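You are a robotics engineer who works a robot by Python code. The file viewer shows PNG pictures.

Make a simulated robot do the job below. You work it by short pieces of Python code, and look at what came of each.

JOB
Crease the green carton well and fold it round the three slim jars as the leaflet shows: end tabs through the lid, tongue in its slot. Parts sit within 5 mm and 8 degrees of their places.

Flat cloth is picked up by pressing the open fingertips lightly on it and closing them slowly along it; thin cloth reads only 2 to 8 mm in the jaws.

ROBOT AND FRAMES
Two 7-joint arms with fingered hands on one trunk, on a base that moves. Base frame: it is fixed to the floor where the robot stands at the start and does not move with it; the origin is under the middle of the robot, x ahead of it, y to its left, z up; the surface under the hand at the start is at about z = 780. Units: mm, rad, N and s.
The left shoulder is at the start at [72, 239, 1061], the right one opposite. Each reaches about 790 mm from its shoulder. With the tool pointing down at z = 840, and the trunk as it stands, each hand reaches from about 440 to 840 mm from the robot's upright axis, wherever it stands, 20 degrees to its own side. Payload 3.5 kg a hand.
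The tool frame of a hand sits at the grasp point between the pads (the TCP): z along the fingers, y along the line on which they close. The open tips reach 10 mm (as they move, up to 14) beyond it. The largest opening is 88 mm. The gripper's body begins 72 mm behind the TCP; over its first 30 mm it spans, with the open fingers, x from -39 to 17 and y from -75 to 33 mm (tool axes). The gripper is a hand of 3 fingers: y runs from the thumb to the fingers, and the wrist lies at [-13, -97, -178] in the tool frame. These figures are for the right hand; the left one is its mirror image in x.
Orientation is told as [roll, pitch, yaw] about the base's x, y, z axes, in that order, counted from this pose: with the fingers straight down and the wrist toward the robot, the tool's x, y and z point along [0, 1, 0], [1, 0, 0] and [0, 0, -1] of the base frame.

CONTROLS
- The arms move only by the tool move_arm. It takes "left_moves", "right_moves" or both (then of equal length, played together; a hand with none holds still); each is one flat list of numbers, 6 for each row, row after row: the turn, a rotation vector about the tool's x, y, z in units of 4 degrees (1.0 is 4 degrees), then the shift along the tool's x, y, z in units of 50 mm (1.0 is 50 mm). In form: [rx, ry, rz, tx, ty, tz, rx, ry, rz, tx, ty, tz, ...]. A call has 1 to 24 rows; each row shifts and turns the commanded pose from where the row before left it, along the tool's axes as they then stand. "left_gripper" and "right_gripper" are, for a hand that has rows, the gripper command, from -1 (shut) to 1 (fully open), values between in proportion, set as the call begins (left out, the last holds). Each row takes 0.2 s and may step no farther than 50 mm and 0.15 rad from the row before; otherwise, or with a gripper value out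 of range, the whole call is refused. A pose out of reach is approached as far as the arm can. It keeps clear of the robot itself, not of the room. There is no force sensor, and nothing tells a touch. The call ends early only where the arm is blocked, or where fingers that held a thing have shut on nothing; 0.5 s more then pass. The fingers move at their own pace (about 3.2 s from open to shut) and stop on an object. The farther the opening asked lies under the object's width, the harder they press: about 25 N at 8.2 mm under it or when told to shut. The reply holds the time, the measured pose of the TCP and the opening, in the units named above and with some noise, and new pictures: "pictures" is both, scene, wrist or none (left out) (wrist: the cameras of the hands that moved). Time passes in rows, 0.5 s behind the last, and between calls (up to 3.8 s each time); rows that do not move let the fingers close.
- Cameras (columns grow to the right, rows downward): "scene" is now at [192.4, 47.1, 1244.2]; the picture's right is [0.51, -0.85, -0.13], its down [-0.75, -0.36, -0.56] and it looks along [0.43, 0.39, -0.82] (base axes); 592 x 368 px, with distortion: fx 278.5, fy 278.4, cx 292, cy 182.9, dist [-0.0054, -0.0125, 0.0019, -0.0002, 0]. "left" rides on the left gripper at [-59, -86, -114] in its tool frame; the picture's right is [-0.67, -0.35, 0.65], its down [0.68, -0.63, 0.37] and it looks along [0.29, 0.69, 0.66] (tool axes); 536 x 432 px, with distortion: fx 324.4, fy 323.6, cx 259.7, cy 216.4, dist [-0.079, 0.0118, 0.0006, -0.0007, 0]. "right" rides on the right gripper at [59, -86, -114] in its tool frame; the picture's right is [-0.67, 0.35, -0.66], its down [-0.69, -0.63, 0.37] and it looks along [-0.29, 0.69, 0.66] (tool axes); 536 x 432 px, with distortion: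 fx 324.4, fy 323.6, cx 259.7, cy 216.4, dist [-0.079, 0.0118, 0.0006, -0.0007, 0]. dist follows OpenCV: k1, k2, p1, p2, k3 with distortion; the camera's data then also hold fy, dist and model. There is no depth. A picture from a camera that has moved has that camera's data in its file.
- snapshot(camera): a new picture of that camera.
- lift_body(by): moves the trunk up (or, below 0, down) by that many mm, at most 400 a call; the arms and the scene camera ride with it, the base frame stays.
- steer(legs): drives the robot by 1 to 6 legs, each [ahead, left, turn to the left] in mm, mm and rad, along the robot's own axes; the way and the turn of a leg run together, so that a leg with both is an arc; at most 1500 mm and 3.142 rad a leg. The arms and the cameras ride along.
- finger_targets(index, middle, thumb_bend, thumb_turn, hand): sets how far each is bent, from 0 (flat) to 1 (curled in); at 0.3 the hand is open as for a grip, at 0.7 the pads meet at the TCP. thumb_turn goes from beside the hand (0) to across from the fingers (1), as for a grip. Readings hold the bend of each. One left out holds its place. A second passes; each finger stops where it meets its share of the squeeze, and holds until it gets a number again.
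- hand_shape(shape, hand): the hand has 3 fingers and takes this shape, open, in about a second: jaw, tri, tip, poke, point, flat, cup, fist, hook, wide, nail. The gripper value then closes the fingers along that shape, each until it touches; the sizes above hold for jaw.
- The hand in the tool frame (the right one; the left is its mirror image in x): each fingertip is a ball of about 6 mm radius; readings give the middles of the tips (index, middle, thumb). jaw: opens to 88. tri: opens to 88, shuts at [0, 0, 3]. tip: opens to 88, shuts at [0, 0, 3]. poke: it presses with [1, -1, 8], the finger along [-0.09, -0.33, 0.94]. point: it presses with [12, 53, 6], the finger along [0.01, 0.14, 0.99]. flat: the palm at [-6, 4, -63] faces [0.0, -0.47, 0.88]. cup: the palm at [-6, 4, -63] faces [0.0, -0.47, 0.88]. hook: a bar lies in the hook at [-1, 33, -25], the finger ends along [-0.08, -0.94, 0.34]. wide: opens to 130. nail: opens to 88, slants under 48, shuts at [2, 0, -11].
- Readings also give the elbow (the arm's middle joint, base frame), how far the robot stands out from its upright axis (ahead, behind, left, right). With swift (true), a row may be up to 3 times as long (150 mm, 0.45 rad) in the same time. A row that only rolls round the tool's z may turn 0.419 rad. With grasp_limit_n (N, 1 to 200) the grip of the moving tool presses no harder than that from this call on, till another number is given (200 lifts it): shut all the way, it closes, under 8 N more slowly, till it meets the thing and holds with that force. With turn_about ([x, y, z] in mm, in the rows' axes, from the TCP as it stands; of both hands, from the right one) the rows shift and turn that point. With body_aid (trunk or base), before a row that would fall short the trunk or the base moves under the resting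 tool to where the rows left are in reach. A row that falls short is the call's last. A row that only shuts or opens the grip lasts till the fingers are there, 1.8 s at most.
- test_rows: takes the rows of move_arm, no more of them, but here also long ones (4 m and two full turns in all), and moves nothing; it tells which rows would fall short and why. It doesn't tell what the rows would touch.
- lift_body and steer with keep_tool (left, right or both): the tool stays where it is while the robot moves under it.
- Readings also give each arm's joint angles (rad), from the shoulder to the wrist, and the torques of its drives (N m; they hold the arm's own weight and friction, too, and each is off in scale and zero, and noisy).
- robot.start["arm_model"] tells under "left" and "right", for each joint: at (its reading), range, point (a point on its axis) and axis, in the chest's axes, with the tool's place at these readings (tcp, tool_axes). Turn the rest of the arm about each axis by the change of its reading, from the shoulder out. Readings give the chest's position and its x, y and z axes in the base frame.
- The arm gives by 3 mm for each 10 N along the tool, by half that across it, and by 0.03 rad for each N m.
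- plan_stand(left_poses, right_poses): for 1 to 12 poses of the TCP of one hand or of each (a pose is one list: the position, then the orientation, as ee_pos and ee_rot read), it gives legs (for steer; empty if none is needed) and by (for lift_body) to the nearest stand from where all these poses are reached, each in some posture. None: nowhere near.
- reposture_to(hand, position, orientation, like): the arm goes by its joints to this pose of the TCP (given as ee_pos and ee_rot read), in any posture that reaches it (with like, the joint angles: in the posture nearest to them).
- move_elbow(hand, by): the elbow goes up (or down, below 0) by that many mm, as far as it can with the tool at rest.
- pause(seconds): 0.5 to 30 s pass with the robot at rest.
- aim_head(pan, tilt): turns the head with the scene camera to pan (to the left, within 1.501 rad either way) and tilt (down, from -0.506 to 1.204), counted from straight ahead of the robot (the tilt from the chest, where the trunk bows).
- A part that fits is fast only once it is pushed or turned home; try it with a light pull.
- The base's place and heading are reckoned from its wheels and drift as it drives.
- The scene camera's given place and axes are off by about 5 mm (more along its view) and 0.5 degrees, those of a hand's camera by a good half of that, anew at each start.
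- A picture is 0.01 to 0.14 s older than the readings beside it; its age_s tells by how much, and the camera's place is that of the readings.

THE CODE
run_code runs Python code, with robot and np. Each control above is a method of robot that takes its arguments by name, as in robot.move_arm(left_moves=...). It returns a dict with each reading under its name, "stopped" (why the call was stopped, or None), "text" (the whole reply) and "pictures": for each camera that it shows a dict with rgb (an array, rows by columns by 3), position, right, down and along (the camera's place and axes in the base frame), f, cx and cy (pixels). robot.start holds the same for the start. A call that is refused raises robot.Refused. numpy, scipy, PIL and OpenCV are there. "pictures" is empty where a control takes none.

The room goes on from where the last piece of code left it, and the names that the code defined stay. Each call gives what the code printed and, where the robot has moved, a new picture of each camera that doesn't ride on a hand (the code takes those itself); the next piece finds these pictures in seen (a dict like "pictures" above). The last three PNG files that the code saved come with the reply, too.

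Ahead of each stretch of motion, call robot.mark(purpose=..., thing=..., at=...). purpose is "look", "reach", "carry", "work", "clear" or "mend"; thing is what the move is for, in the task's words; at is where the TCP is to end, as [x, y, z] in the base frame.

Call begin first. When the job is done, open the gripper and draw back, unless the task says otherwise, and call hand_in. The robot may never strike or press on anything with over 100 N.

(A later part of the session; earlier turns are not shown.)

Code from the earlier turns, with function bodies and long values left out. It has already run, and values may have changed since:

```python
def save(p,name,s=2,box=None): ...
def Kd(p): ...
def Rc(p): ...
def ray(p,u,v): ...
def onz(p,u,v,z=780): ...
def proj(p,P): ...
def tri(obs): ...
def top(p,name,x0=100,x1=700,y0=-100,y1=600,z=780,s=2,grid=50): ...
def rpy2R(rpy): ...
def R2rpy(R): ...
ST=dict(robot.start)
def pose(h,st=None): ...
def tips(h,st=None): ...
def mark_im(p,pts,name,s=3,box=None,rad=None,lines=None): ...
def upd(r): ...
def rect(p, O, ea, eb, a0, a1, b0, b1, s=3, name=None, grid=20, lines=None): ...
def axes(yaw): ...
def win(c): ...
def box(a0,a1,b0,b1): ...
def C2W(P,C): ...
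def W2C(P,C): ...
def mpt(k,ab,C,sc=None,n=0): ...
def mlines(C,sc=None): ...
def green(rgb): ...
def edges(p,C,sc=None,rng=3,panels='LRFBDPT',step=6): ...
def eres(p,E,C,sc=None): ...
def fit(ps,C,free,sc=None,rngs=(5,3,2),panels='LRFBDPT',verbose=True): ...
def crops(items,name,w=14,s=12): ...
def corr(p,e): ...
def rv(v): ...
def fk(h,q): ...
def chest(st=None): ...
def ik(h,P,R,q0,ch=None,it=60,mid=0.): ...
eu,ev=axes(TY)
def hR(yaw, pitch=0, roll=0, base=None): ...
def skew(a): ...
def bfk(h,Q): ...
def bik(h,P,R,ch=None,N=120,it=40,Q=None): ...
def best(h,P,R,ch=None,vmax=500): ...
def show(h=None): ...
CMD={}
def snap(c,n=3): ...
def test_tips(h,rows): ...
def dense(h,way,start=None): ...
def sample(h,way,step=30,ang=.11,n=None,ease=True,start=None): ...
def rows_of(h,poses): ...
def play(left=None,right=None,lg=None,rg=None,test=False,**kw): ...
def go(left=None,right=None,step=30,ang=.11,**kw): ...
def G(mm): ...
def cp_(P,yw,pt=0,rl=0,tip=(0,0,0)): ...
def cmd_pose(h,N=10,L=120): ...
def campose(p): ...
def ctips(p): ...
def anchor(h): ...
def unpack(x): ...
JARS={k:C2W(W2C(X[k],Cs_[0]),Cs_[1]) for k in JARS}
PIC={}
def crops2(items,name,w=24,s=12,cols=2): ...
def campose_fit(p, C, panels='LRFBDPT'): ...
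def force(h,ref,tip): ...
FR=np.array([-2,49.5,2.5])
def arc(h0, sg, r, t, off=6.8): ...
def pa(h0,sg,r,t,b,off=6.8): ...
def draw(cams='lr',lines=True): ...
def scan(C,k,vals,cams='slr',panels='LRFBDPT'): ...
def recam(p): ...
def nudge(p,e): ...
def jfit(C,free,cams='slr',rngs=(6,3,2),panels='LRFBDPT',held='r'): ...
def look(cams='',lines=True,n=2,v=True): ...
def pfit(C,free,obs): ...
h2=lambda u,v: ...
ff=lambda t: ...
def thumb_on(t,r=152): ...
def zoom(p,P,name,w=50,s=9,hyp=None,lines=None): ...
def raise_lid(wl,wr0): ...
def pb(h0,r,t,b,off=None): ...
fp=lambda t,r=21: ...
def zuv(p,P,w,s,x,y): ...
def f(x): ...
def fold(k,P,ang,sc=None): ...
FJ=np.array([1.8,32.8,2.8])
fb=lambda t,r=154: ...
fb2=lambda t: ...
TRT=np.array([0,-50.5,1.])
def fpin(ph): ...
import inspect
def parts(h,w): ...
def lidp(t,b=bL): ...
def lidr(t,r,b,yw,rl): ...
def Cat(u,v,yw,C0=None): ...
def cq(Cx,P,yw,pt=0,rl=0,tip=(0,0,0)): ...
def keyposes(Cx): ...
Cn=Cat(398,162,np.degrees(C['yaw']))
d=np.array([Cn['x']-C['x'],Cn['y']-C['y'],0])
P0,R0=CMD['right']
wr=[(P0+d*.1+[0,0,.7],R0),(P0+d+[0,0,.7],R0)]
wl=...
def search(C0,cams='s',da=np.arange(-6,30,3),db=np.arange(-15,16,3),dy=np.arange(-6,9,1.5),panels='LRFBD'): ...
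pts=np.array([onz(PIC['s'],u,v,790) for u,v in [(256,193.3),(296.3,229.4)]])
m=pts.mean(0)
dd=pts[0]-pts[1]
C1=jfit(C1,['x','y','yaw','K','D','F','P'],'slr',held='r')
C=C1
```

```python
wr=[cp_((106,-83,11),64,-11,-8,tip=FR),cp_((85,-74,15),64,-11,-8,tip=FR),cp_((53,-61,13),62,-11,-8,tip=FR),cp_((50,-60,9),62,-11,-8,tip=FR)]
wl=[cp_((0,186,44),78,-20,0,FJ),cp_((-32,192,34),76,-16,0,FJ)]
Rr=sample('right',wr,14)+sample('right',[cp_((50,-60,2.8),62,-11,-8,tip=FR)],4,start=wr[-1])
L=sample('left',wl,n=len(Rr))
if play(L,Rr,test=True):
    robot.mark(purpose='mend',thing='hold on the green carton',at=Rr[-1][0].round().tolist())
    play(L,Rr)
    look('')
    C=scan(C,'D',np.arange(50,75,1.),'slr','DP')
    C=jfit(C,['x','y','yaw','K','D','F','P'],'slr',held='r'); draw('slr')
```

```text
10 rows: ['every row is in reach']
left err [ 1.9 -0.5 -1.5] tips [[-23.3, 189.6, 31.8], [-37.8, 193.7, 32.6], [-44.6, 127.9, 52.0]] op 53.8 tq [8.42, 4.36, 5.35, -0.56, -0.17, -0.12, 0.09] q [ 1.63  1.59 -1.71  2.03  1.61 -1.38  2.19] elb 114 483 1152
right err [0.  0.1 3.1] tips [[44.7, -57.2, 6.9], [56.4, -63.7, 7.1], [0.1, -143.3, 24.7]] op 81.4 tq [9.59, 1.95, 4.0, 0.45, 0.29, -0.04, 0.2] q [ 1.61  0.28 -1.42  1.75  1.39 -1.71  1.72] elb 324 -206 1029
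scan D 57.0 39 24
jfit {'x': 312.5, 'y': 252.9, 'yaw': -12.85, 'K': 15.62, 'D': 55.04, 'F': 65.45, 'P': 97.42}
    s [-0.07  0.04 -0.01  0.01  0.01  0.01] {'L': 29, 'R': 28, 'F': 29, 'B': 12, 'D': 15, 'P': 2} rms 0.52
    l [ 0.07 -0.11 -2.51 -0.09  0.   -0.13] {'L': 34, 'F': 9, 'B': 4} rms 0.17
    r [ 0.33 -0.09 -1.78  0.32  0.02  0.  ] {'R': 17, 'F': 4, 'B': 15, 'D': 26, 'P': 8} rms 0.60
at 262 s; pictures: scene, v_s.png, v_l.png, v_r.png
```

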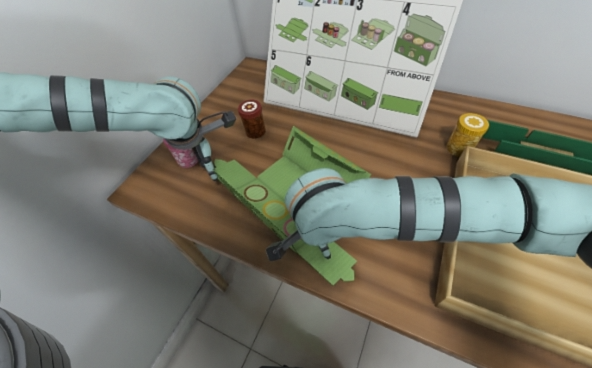

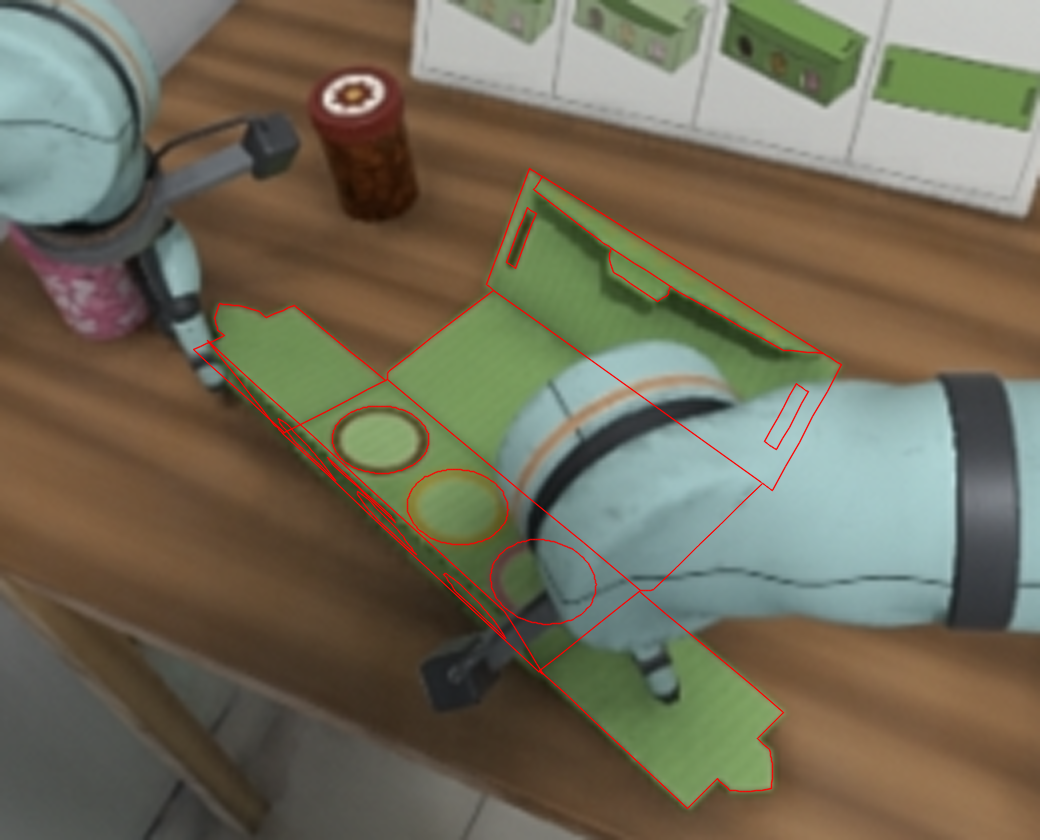

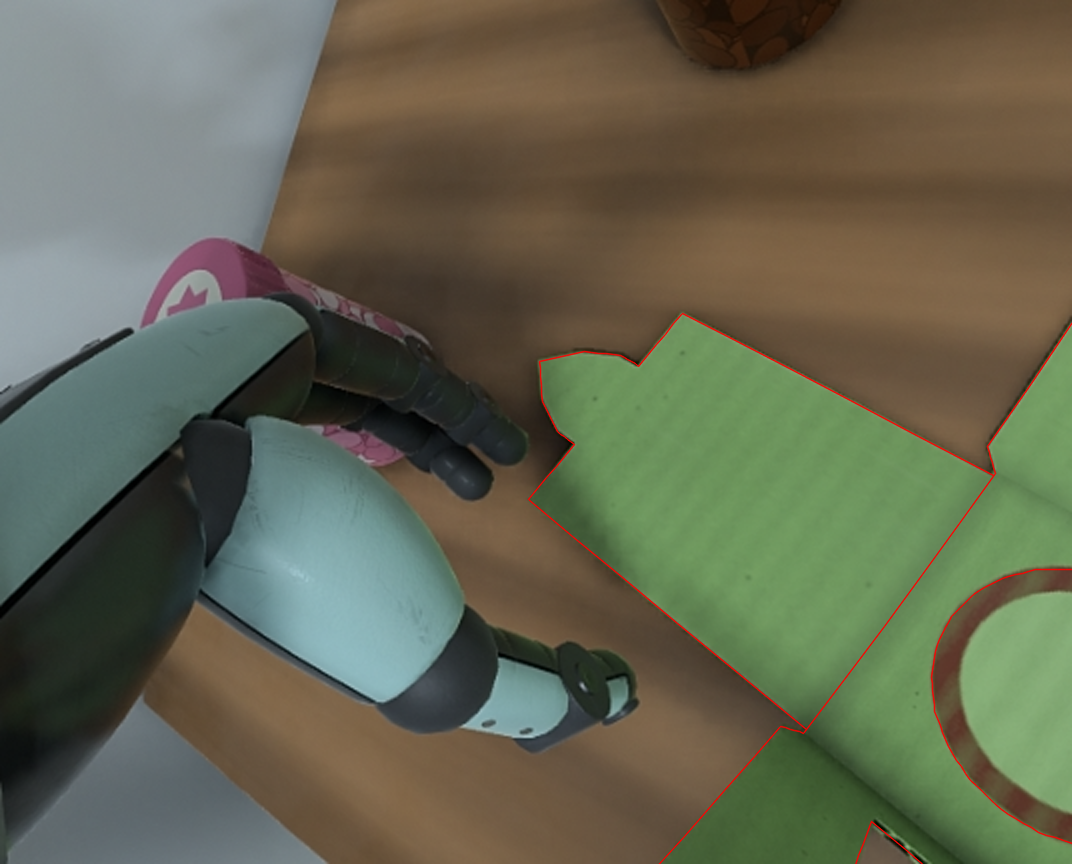

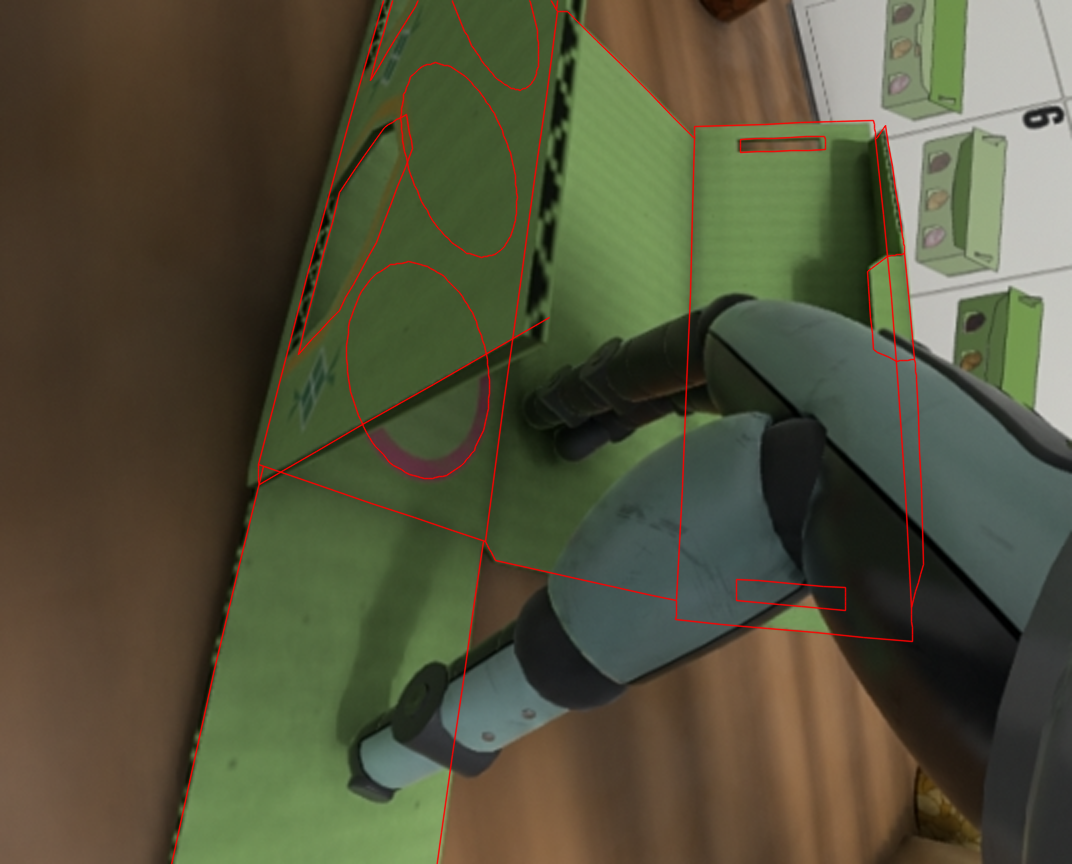

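```python
def endp(sg,r,t,a,off=None):
    off=off or np.interp(t,[0,110,160],[7.6,7.6,9.4]); b,z=arc(sg*96.1,sg,r,t,off); return (a,b,z+.8)
def lend(t):
    return cp_(endp(1,np.interp(t,[10,25,45,70],[86.5,83.5,79.5,74]),t,np.interp(t,[50,100],[-35.5,-24])),np.interp(t,[90,160],[76,68]),np.interp(t,[10,40],[-16,-24]),0,FJ)
w1=[cp_((-35.5,194,18),76,-16,0,FJ),cp_((-35.5,192,9),76,-16,0,FJ),cp_((-35.5,184.5,8.5),76,-16,0,FJ)]
L=sample('left',w1,9); n1=len(L)
L+=sample('left',[lend(t) for t in range(12,41,4)],9,start=w1[-1])
w3=cp_((50,-60,2.8),62,-1.2,-8,tip=FR)
P0,R0=CMD['right']; w3=(P0+R0@FR-w3[1]@FR,w3[1]); print(W2C(w3[0]+w3[1]@TRT,C))
Rr=[CMD['right']]*(n1+1)+sample('right',[w3],n=len(L)-n1-1)
if play(L,Rr,test=True):
    robot.mark(purpose='work',thing='left end of the green carton',at=L[-1][0].round().tolist())
    play(L,Rr)
    C.update(K=0,L=42); look('')
    C=scan(C,'L',np.arange(25,60,1.),'sl','L')
    C=jfit(C,['x','y','yaw','K','D','F','L'],'slr',held='r'); draw('slr')
```

```text
[  -1.51 -148.08    6.08]
12 rows: ['every row is in reach']
left err [ 1.6 -1.7 -2. ] tips [[-27.3, 157.8, 43.3], [-41.6, 163.1, 44.1], [-47.5, 100.5, 72.3]] op 54.3 tq [9.11, 2.82, 5.47, -0.75, 0.04, -0.1, 0.07] q [ 1.69  1.61 -1.72  2.03  1.81 -1.4   2.13] elb 108 479 1159
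right err [-0.5  0.7  2.4] tips [[41.7, -57.9, 5.9], [53.7, -62.2, 6.4], [-1.6, -146.4, 7.6]] op 86.7 tq [11.02, 1.11, 5.62, 0.47, 0.17, 0.14, 0.16] q [ 1.54  0.33 -1.45  1.87  1.13 -1.67  1.78] elb 324 -227 1007
scan L 47.0 45 39
jfit {'x': 311.88, 'y': 252.84, 'yaw': -12.12, 'K': 2.7, 'D': 53.04, 'F': 65.59, 'L': 40.52}
    s [ 0.03  0.09  0.01  0.   -0.02 -0.01] {'L': 25, 'R': 14, 'F': 51, 'B': 12, 'D': 27, 'P': 2} rms 0.27
    l [-1.36 -0.13 -1.22  0.   -0.1   0.1 ] {'L': 34, 'F': 23, 'B': 12, 'D': 3} rms 0.33
    r [ 0.96 -0.42  0.28  0.32  0.44 -0.07] {'L': 2, 'R': 16, 'F': 28, 'B': 14, 'D': 15, 'P': 4} rms 1.01
at 265 s; pictures: scene, v_s.png, v_l.png, v_r.png
```

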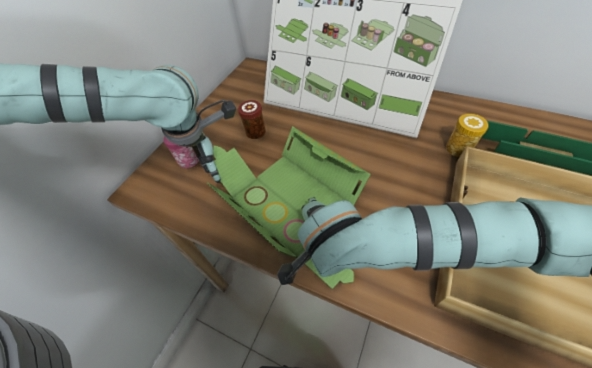

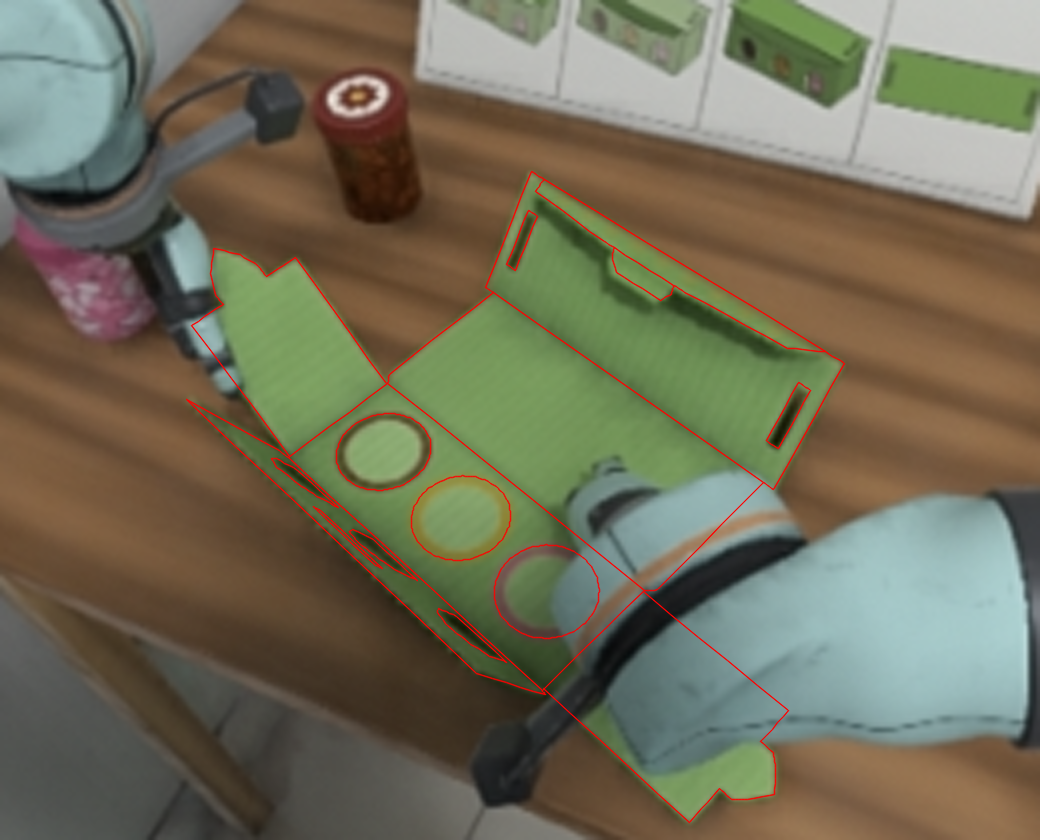

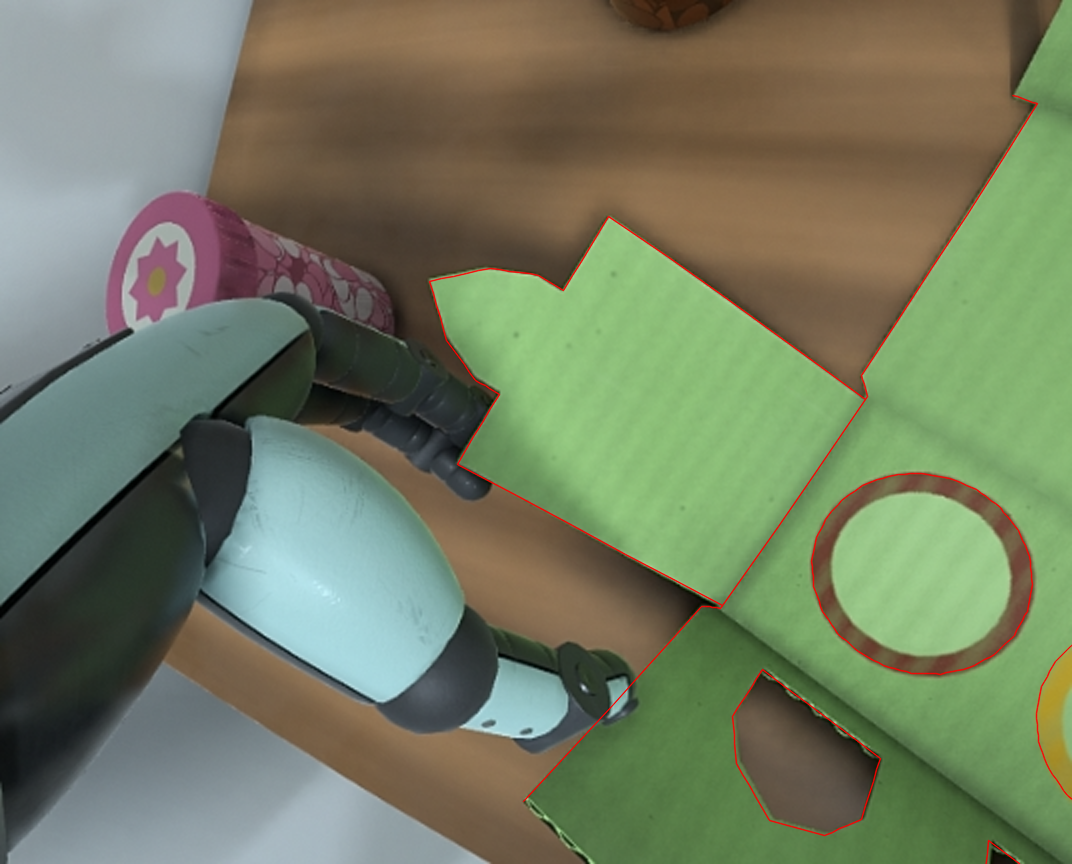

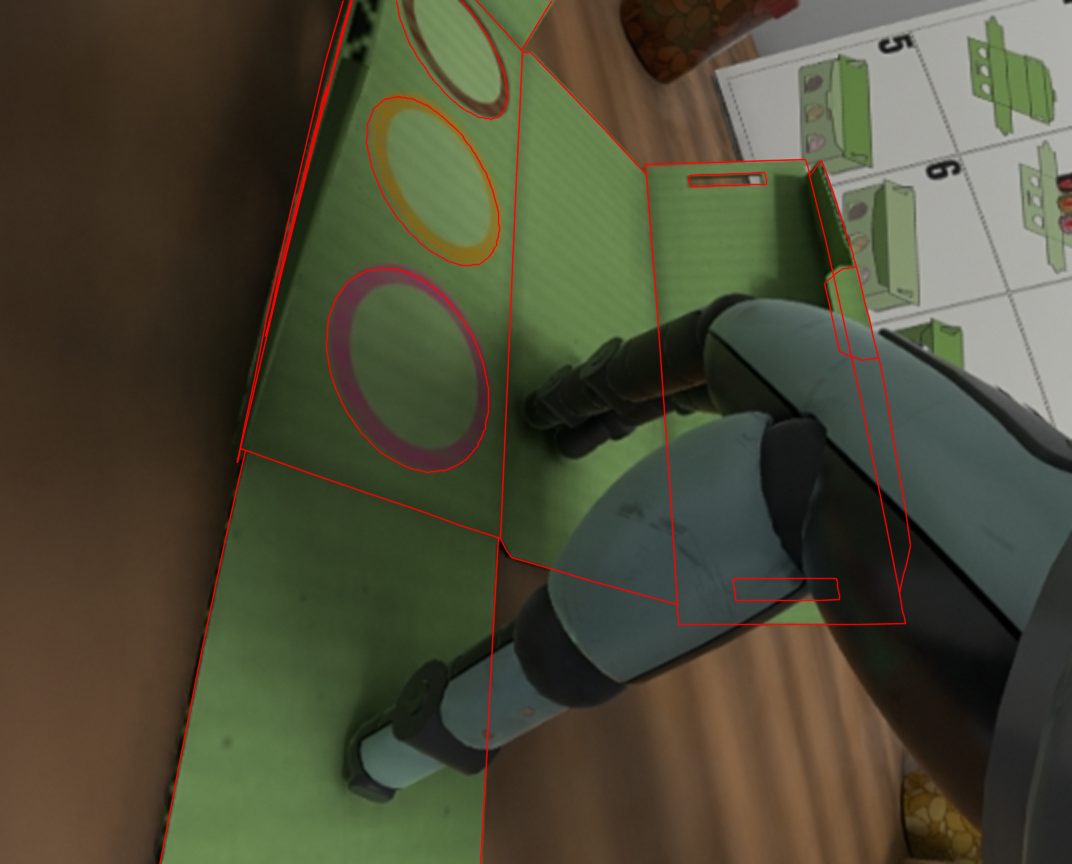

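```python
L=sample('left',[lend(t) for t in range(44,117,4)],10)
P0,R0=CMD['right']; R3=R0@rv([np.radians(-1.2),0,0]); w3=(P0+R0@FR-R3@FR,R3); print(W2C(w3[0]+w3[1]@TRT,C))
if W2C(w3[0]+w3[1]@TRT,C)[2]>6:
    R3=R0@rv([np.radians(1.2),0,0]); w3=(P0+R0@FR-R3@FR,R3); print(W2C(w3[0]+w3[1]@TRT,C))
Rr=sample('right',[w3],n=2)
if play(L,Rr,test=True):
    robot.mark(purpose='work',thing='left end of the green carton',at=L[-1][0].round().tolist())
    play(L,Rr)
    C.update(K=0,L=117); look('')
    C=scan(C,'L',np.arange(105,125,1.),'sl','L')
    C=jfit(C,['x','y','yaw','K','D','F','L'],'slr',held='r'); draw('slr')
```

```text
[  -2.55 -148.05    4.01]
12 rows: ['every row is in reach']
left err [ 0.7 -1.5 -0.4] tips [[-16.4, 66.7, 69.1], [-30.9, 71.8, 69.7], [-39.9, 9.5, 97.9]] op 53.5 tq [8.68, 2.58, 5.02, -0.82, -0.06, -0.08, 0.05] q [ 1.8   1.5  -1.7   2.24  1.88 -1.56  2.46] elb 143 463 1169
right err [-0.9  0.7  2.8] tips [[41.2, -58.3, 6.5], [53.1, -62.7, 7.0], [-3.1, -146.3, 5.8]] op 85.6 tq [9.85, 1.38, 4.07, 0.75, 0.45, 0.1, 0.12] q [ 1.53  0.33 -1.46  1.89  1.09 -1.67  1.8 ] elb 321 -227 1010
scan L 115.0 35 18
jfit {'x': 311.55, 'y': 252.38, 'yaw': -12.16, 'K': -0.61, 'D': 54.47, 'F': 66.27, 'L': 115.95}
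    s [ 0.1  -0.06 -0.14 -0.   -0.   -0.02] {'L': 18, 'R': 12, 'F': 52, 'B': 10, 'D': 29, 'P': 1} rms 0.21
    l [-0.88  0.9  -2.3   0.02 -0.01  0.12] {'L': 11, 'F': 50, 'B': 12, 'D': 2} rms 0.84
    r [ 0.12 -0.41 -0.84 -0.02  0.11  0.01] {'L': 8, 'R': 15, 'B': 13, 'D': 22, 'P': 3} rms 0.46
at 268 s; pictures: scene, v_s.png, v_l.png, v_r.png
```

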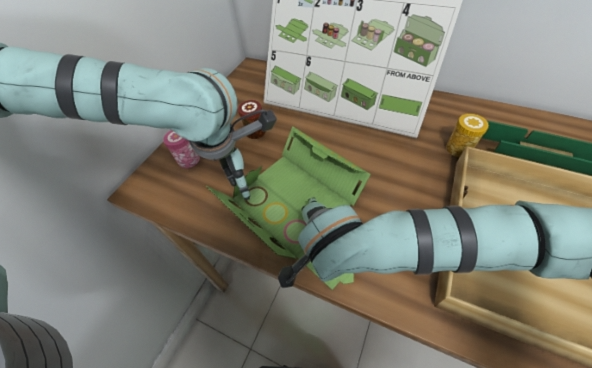

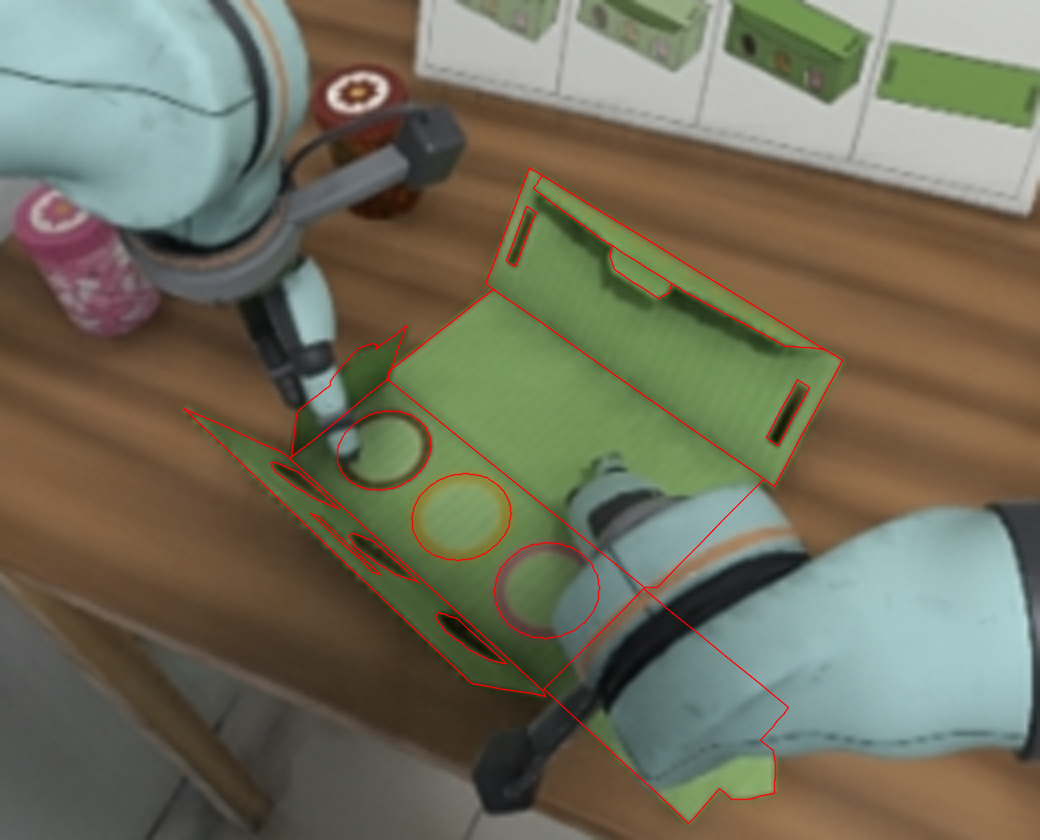

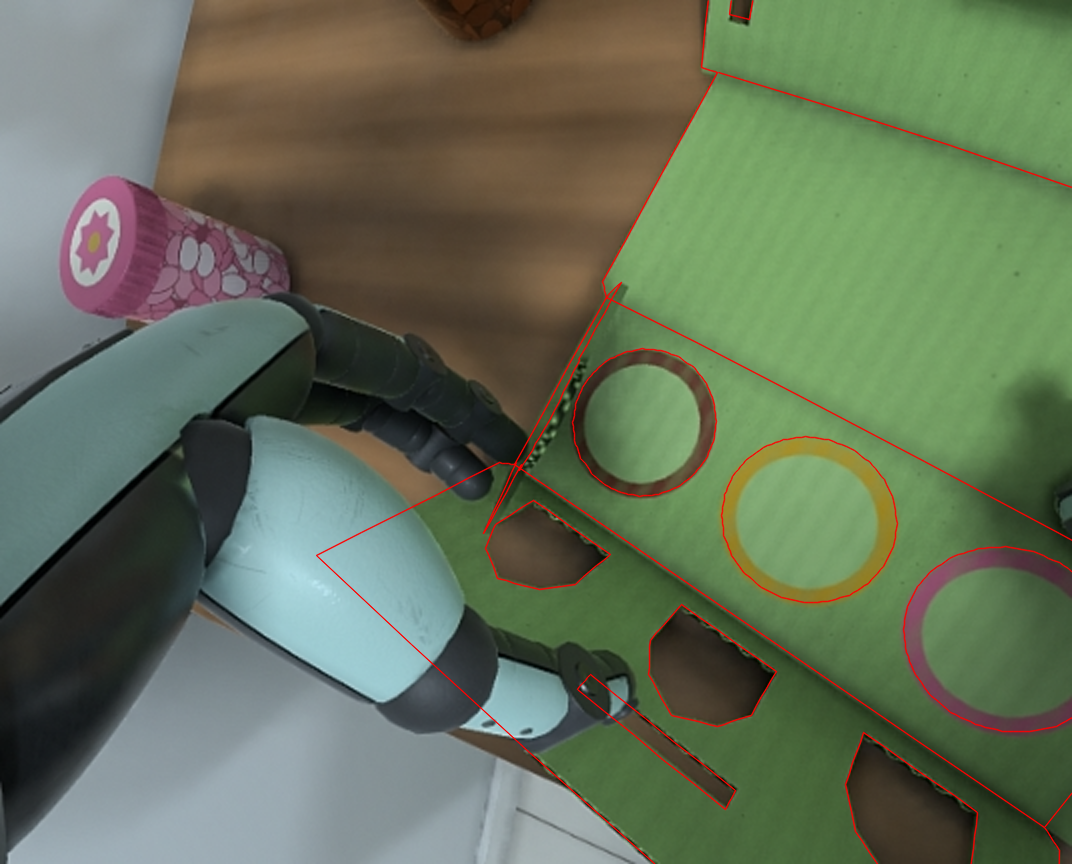

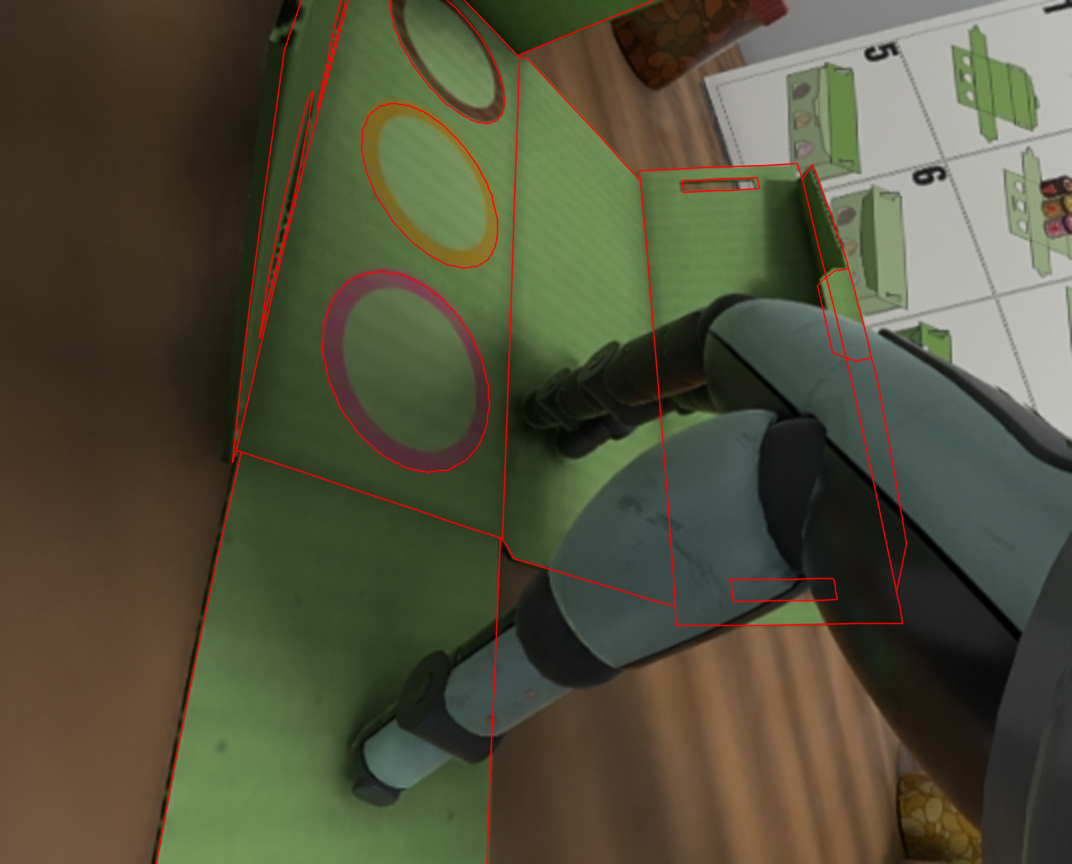

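```python
def guarded(h,fn,ts,tip,lim=6):
    ref=np.array(ST[h+'_joint torques'])
    for t in ts:
        play(**{h:[fn(t)]})
        F=force(h,ref,tip); print(t,F.round(1),ST[h+'_joint torques'])
        if np.linalg.norm(F)>lim: return t
        ref=np.array(ST[h+'_joint torques'])
    return None
robot.mark(purpose='work',thing='left end of the green carton',at=lend(158)[0].round().tolist())
hit=guarded('left',lend,[122,128],FJ)
C.update(K=0,L=hit or 128); look('')
C=scan(C,'L',np.arange(112,135,1.),'slr','L')
C=jfit(C,['x','y','yaw','D','F','L'],'slr',held='lr'); draw('slr')
```

```text
122 [-0.4 -0.2  1.1] [8.54, 2.04, 4.79, -0.8, -0.11, -0.07, 0.02]
128 [ 0.3  0.3 -0.8] [8.59, 2.9, 4.95, -0.64, -0.05, -0.05, 0.01]
left err [ 2.   0.2 -1.7] tips [[-15.0, 55.3, 61.0], [-29.4, 60.0, 61.9], [-40.1, -2.0, 90.1]] op 53.6 tq [8.59, 2.9, 4.95, -0.64, -0.05, -0.05, 0.01] q [ 1.79  1.47 -1.7   2.27  1.85 -1.55  2.5 ] elb 151 462 1164
right err [-0.9  0.9  2.9] tips [[41.6, -55.8, 5.9], [52.7, -63.2, 7.0], [-4.8, -146.4, 5.6]] op 82.1 tq [9.84, 0.62, 3.73, 0.46, 0.47, -0.02, 0.2] q [ 1.53  0.33 -1.46  1.89  1.09 -1.67  1.8 ] elb 321 -227 1010
scan L 126.0 43 28
jfit {'x': 311.63, 'y': 252.09, 'yaw': -12.27, 'D': 55.17, 'F': 65.33, 'L': 128.63}
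    s [ 0.15 -0.05 -0.65 -0.02  0.   -0.01] {'L': 22, 'R': 12, 'F': 52, 'B': 12, 'D': 28, 'P': 3} rms 0.33
    l [-2.77  0.81 -0.55 -0.07  0.09  0.01] {'L': 12, 'R': 1, 'F': 47, 'B': 12, 'D': 1} rms 0.62
    r [ 0.26 -0.43 -0.92 -0.06  0.07 -0.01] {'L': 13, 'R': 15, 'B': 14, 'D': 20, 'P': 3} rms 0.48
at 270 s; pictures: scene, v_s.png, v_l.png, v_r.png
```

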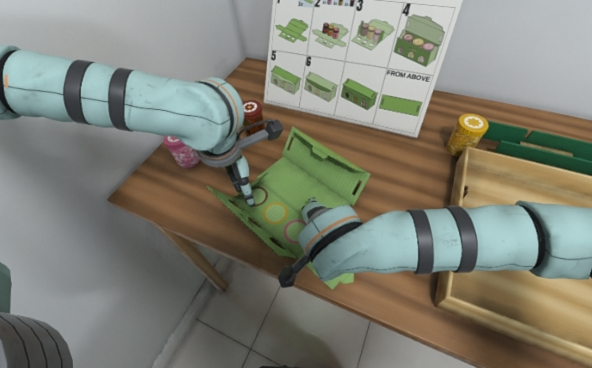

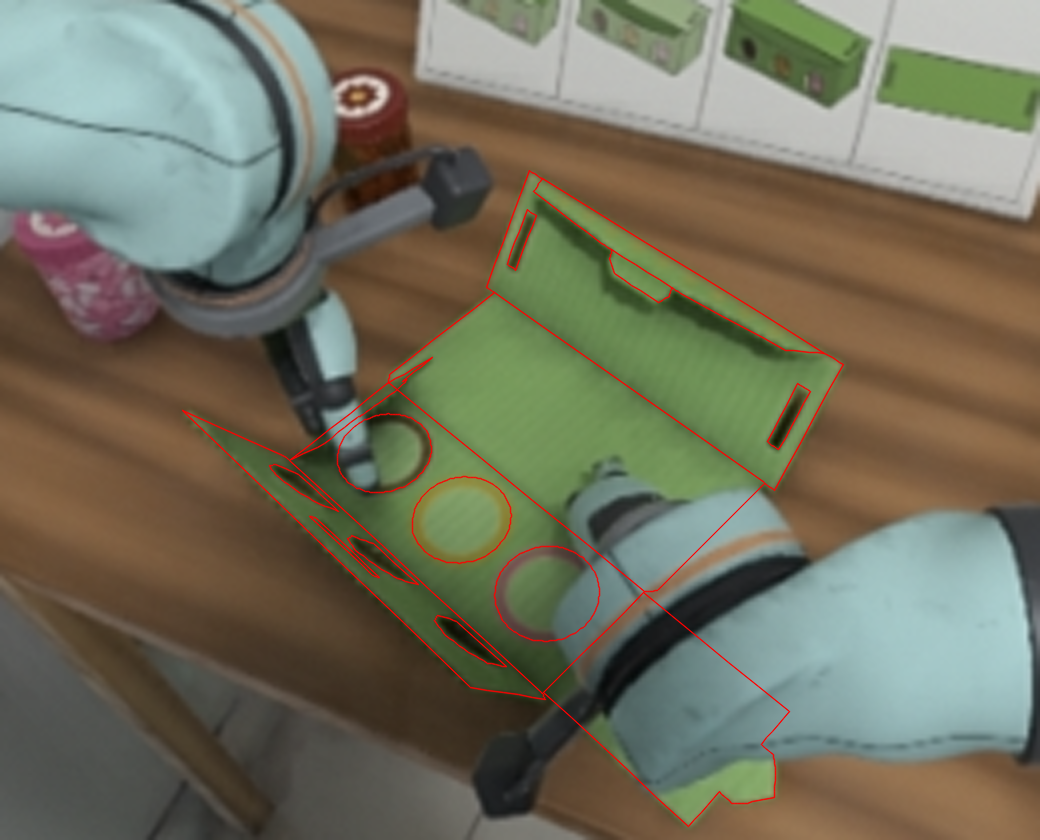

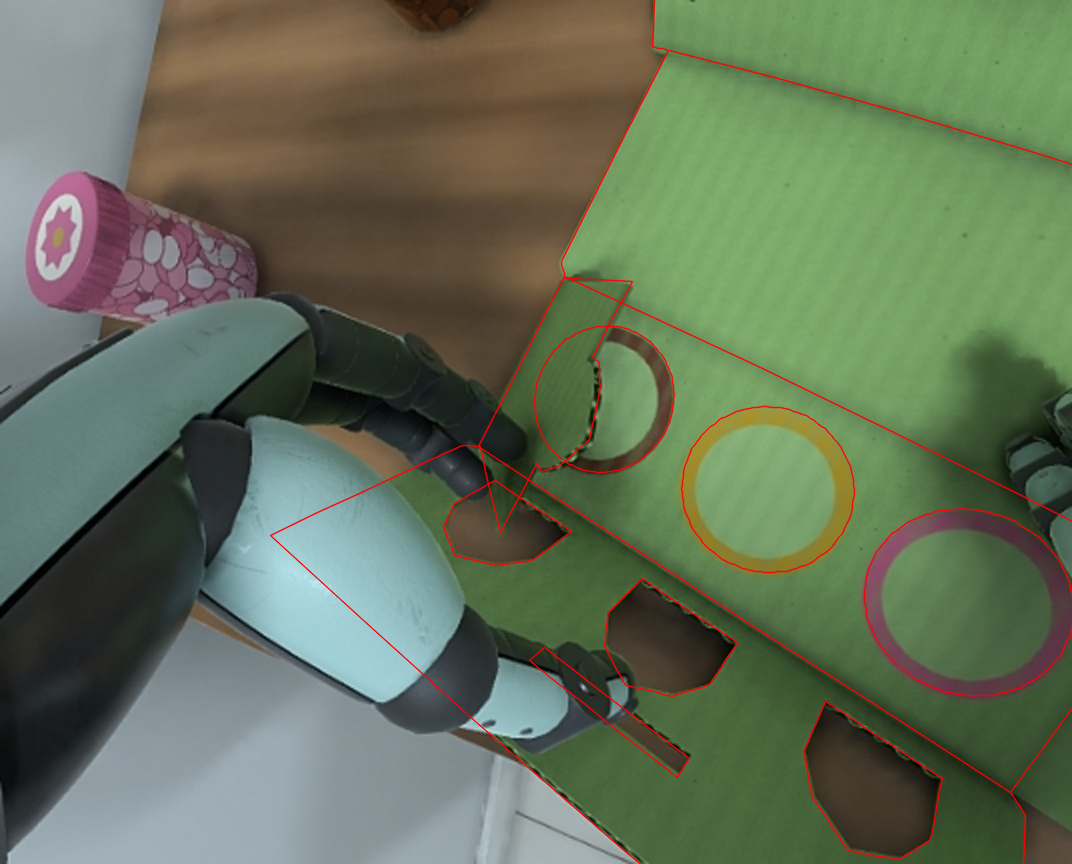

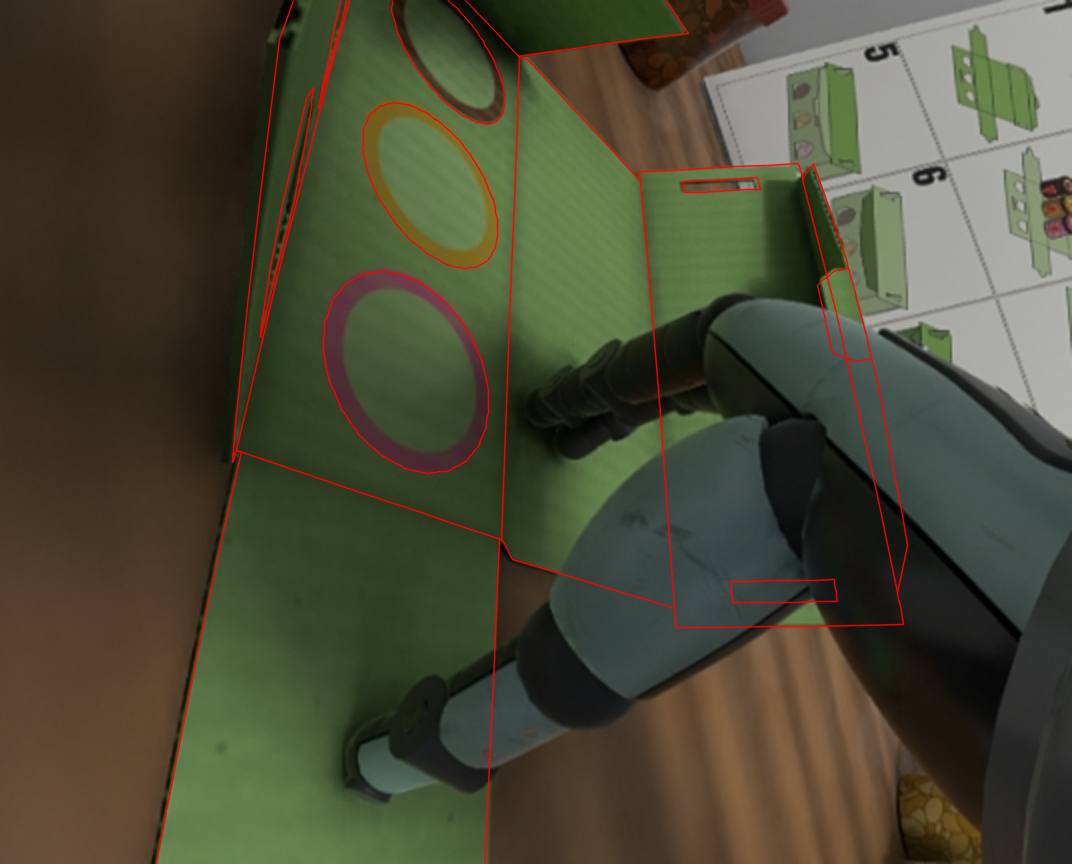

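```python
ref=np.array(ST['left_joint torques'])
go([lend(t) for t in range(132,145,4)],step=10)
F=force('left',ref,FJ); print(F)
if np.linalg.norm(F)<6:
    hit=guarded('left',lend,[152,160],FJ)
    C.update(K=0,L=hit or 160); look('')
    C=scan(C,'L',np.arange(145,170,1.),'slr','L')
    C=jfit(C,['x','y','yaw','L'],'slr',held='lr'); draw('r')
    go([lend(t) for t in range(156,80,-4)],step=12)
    look('')
    C=scan(C,'L',np.arange(75,110,1.),'slr','L')
    C=jfit(C,['x','y','yaw','D','F','L'],'slr',held='r'); draw('sl')
print(ST['right_bend'])
```

```text
[ 0.33 -0.42 -0.3 ]
152 [-0.8  0.2  1.2] [8.71, 2.18, 4.77, -0.56, -0.13, -0.05, 0.08]
160 [ 0.8 -0.2 -0.8] [8.92, 2.79, 4.56, -0.05, -0.08, -0.14, 0.04]
left err [ 1.  -0.5 -1.4] tips [[-16.1, 26.7, 31.8], [-30.2, 32.4, 32.7], [-45.0, -28.6, 61.2]] op 53.9 tq [8.92, 2.79, 4.56, -0.05, -0.08, -0.14, 0.04] q [ 1.77  1.38 -1.76  2.3   1.73 -1.49  2.55] elb 173 448 1157
right err [-0.4  3.5  1.1] tips [[42.0, -54.5, 4.2], [54.2, -60.2, 3.8], [-2.5, -143.9, 4.4]] op 81.6 tq [9.13, 0.95, 3.61, 1.11, 0.74, 0.03, 0.2] q [ 1.54  0.33 -1.47  1.89  1.09 -1.66  1.81] elb 324 -226 1011
scan L 155.0 21 5
jfit {'x': 311.64, 'y': 251.91, 'yaw': -12.14, 'L': 154.85}
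    s [ 0.2   0.05  0.1   0.02 -0.02 -0.01] {'L': 1, 'R': 11, 'F': 53, 'B': 9, 'D': 26, 'P': 1} rms 0.24
    l [-1.83  0.98  0.17 -0.04 -0.02 -0.07] {'L': 5, 'R': 4, 'F': 34, 'B': 12} rms 0.47
    r [-0.07 -2.35 -0.18 -0.07 -0.18  0.08] {'L': 19, 'R': 16, 'B': 14, 'D': 20, 'P': 3} rms 0.84
left err [ 1.4 -1.  -1.1] tips [[-19.1, 108.9, 70.8], [-33.9, 112.6, 71.7], [-40.0, 50.1, 100.1]] op 53.9 tq [8.66, 1.78, 5.02, -0.89, -0.18, -0.2, 0.09] q [ 1.81  1.57 -1.73  2.16  1.89 -1.52  2.34] elb 121 474 1169
right err [-0.1  3.2  1.2] tips [[41.1, -53.6, 4.2], [54.3, -60.5, 3.8], [-2.7, -143.9, 4.5]] op 81.1 tq [9.24, 1.04, 3.49, 1.04, 0.6, 0.11, 0.15] q [ 1.54  0.33 -1.47  1.89  1.09 -1.66  1.81] elb 324 -226 1011
scan L 84.0 50 31
jfit {'x': 311.51, 'y': 252.19, 'yaw': -12.06, 'D': 53.74, 'F': 65.75, 'L': 85.06}
    s [ 0.15  0.11 -0.01  0.01  0.   -0.  ] {'L': 30, 'R': 11, 'F': 53, 'B': 12, 'D': 28, 'P': 1} rms 0.23
    l [-1.17  0.46 -0.88  0.01  0.02 -0.2 ] {'L': 28, 'F': 45, 'B': 12, 'D': 6} rms 0.62
    r [ 0.02 -2.35  0.11  0.1  -0.02  0.09] {'L': 3, 'R': 16, 'B': 14, 'D': 18, 'P': 4} rms 0.36
[0.3, 0.3, 0.36, 0.97]
at 275 s; pictures: scene, v_r.png, v_s.png, v_l.png
```

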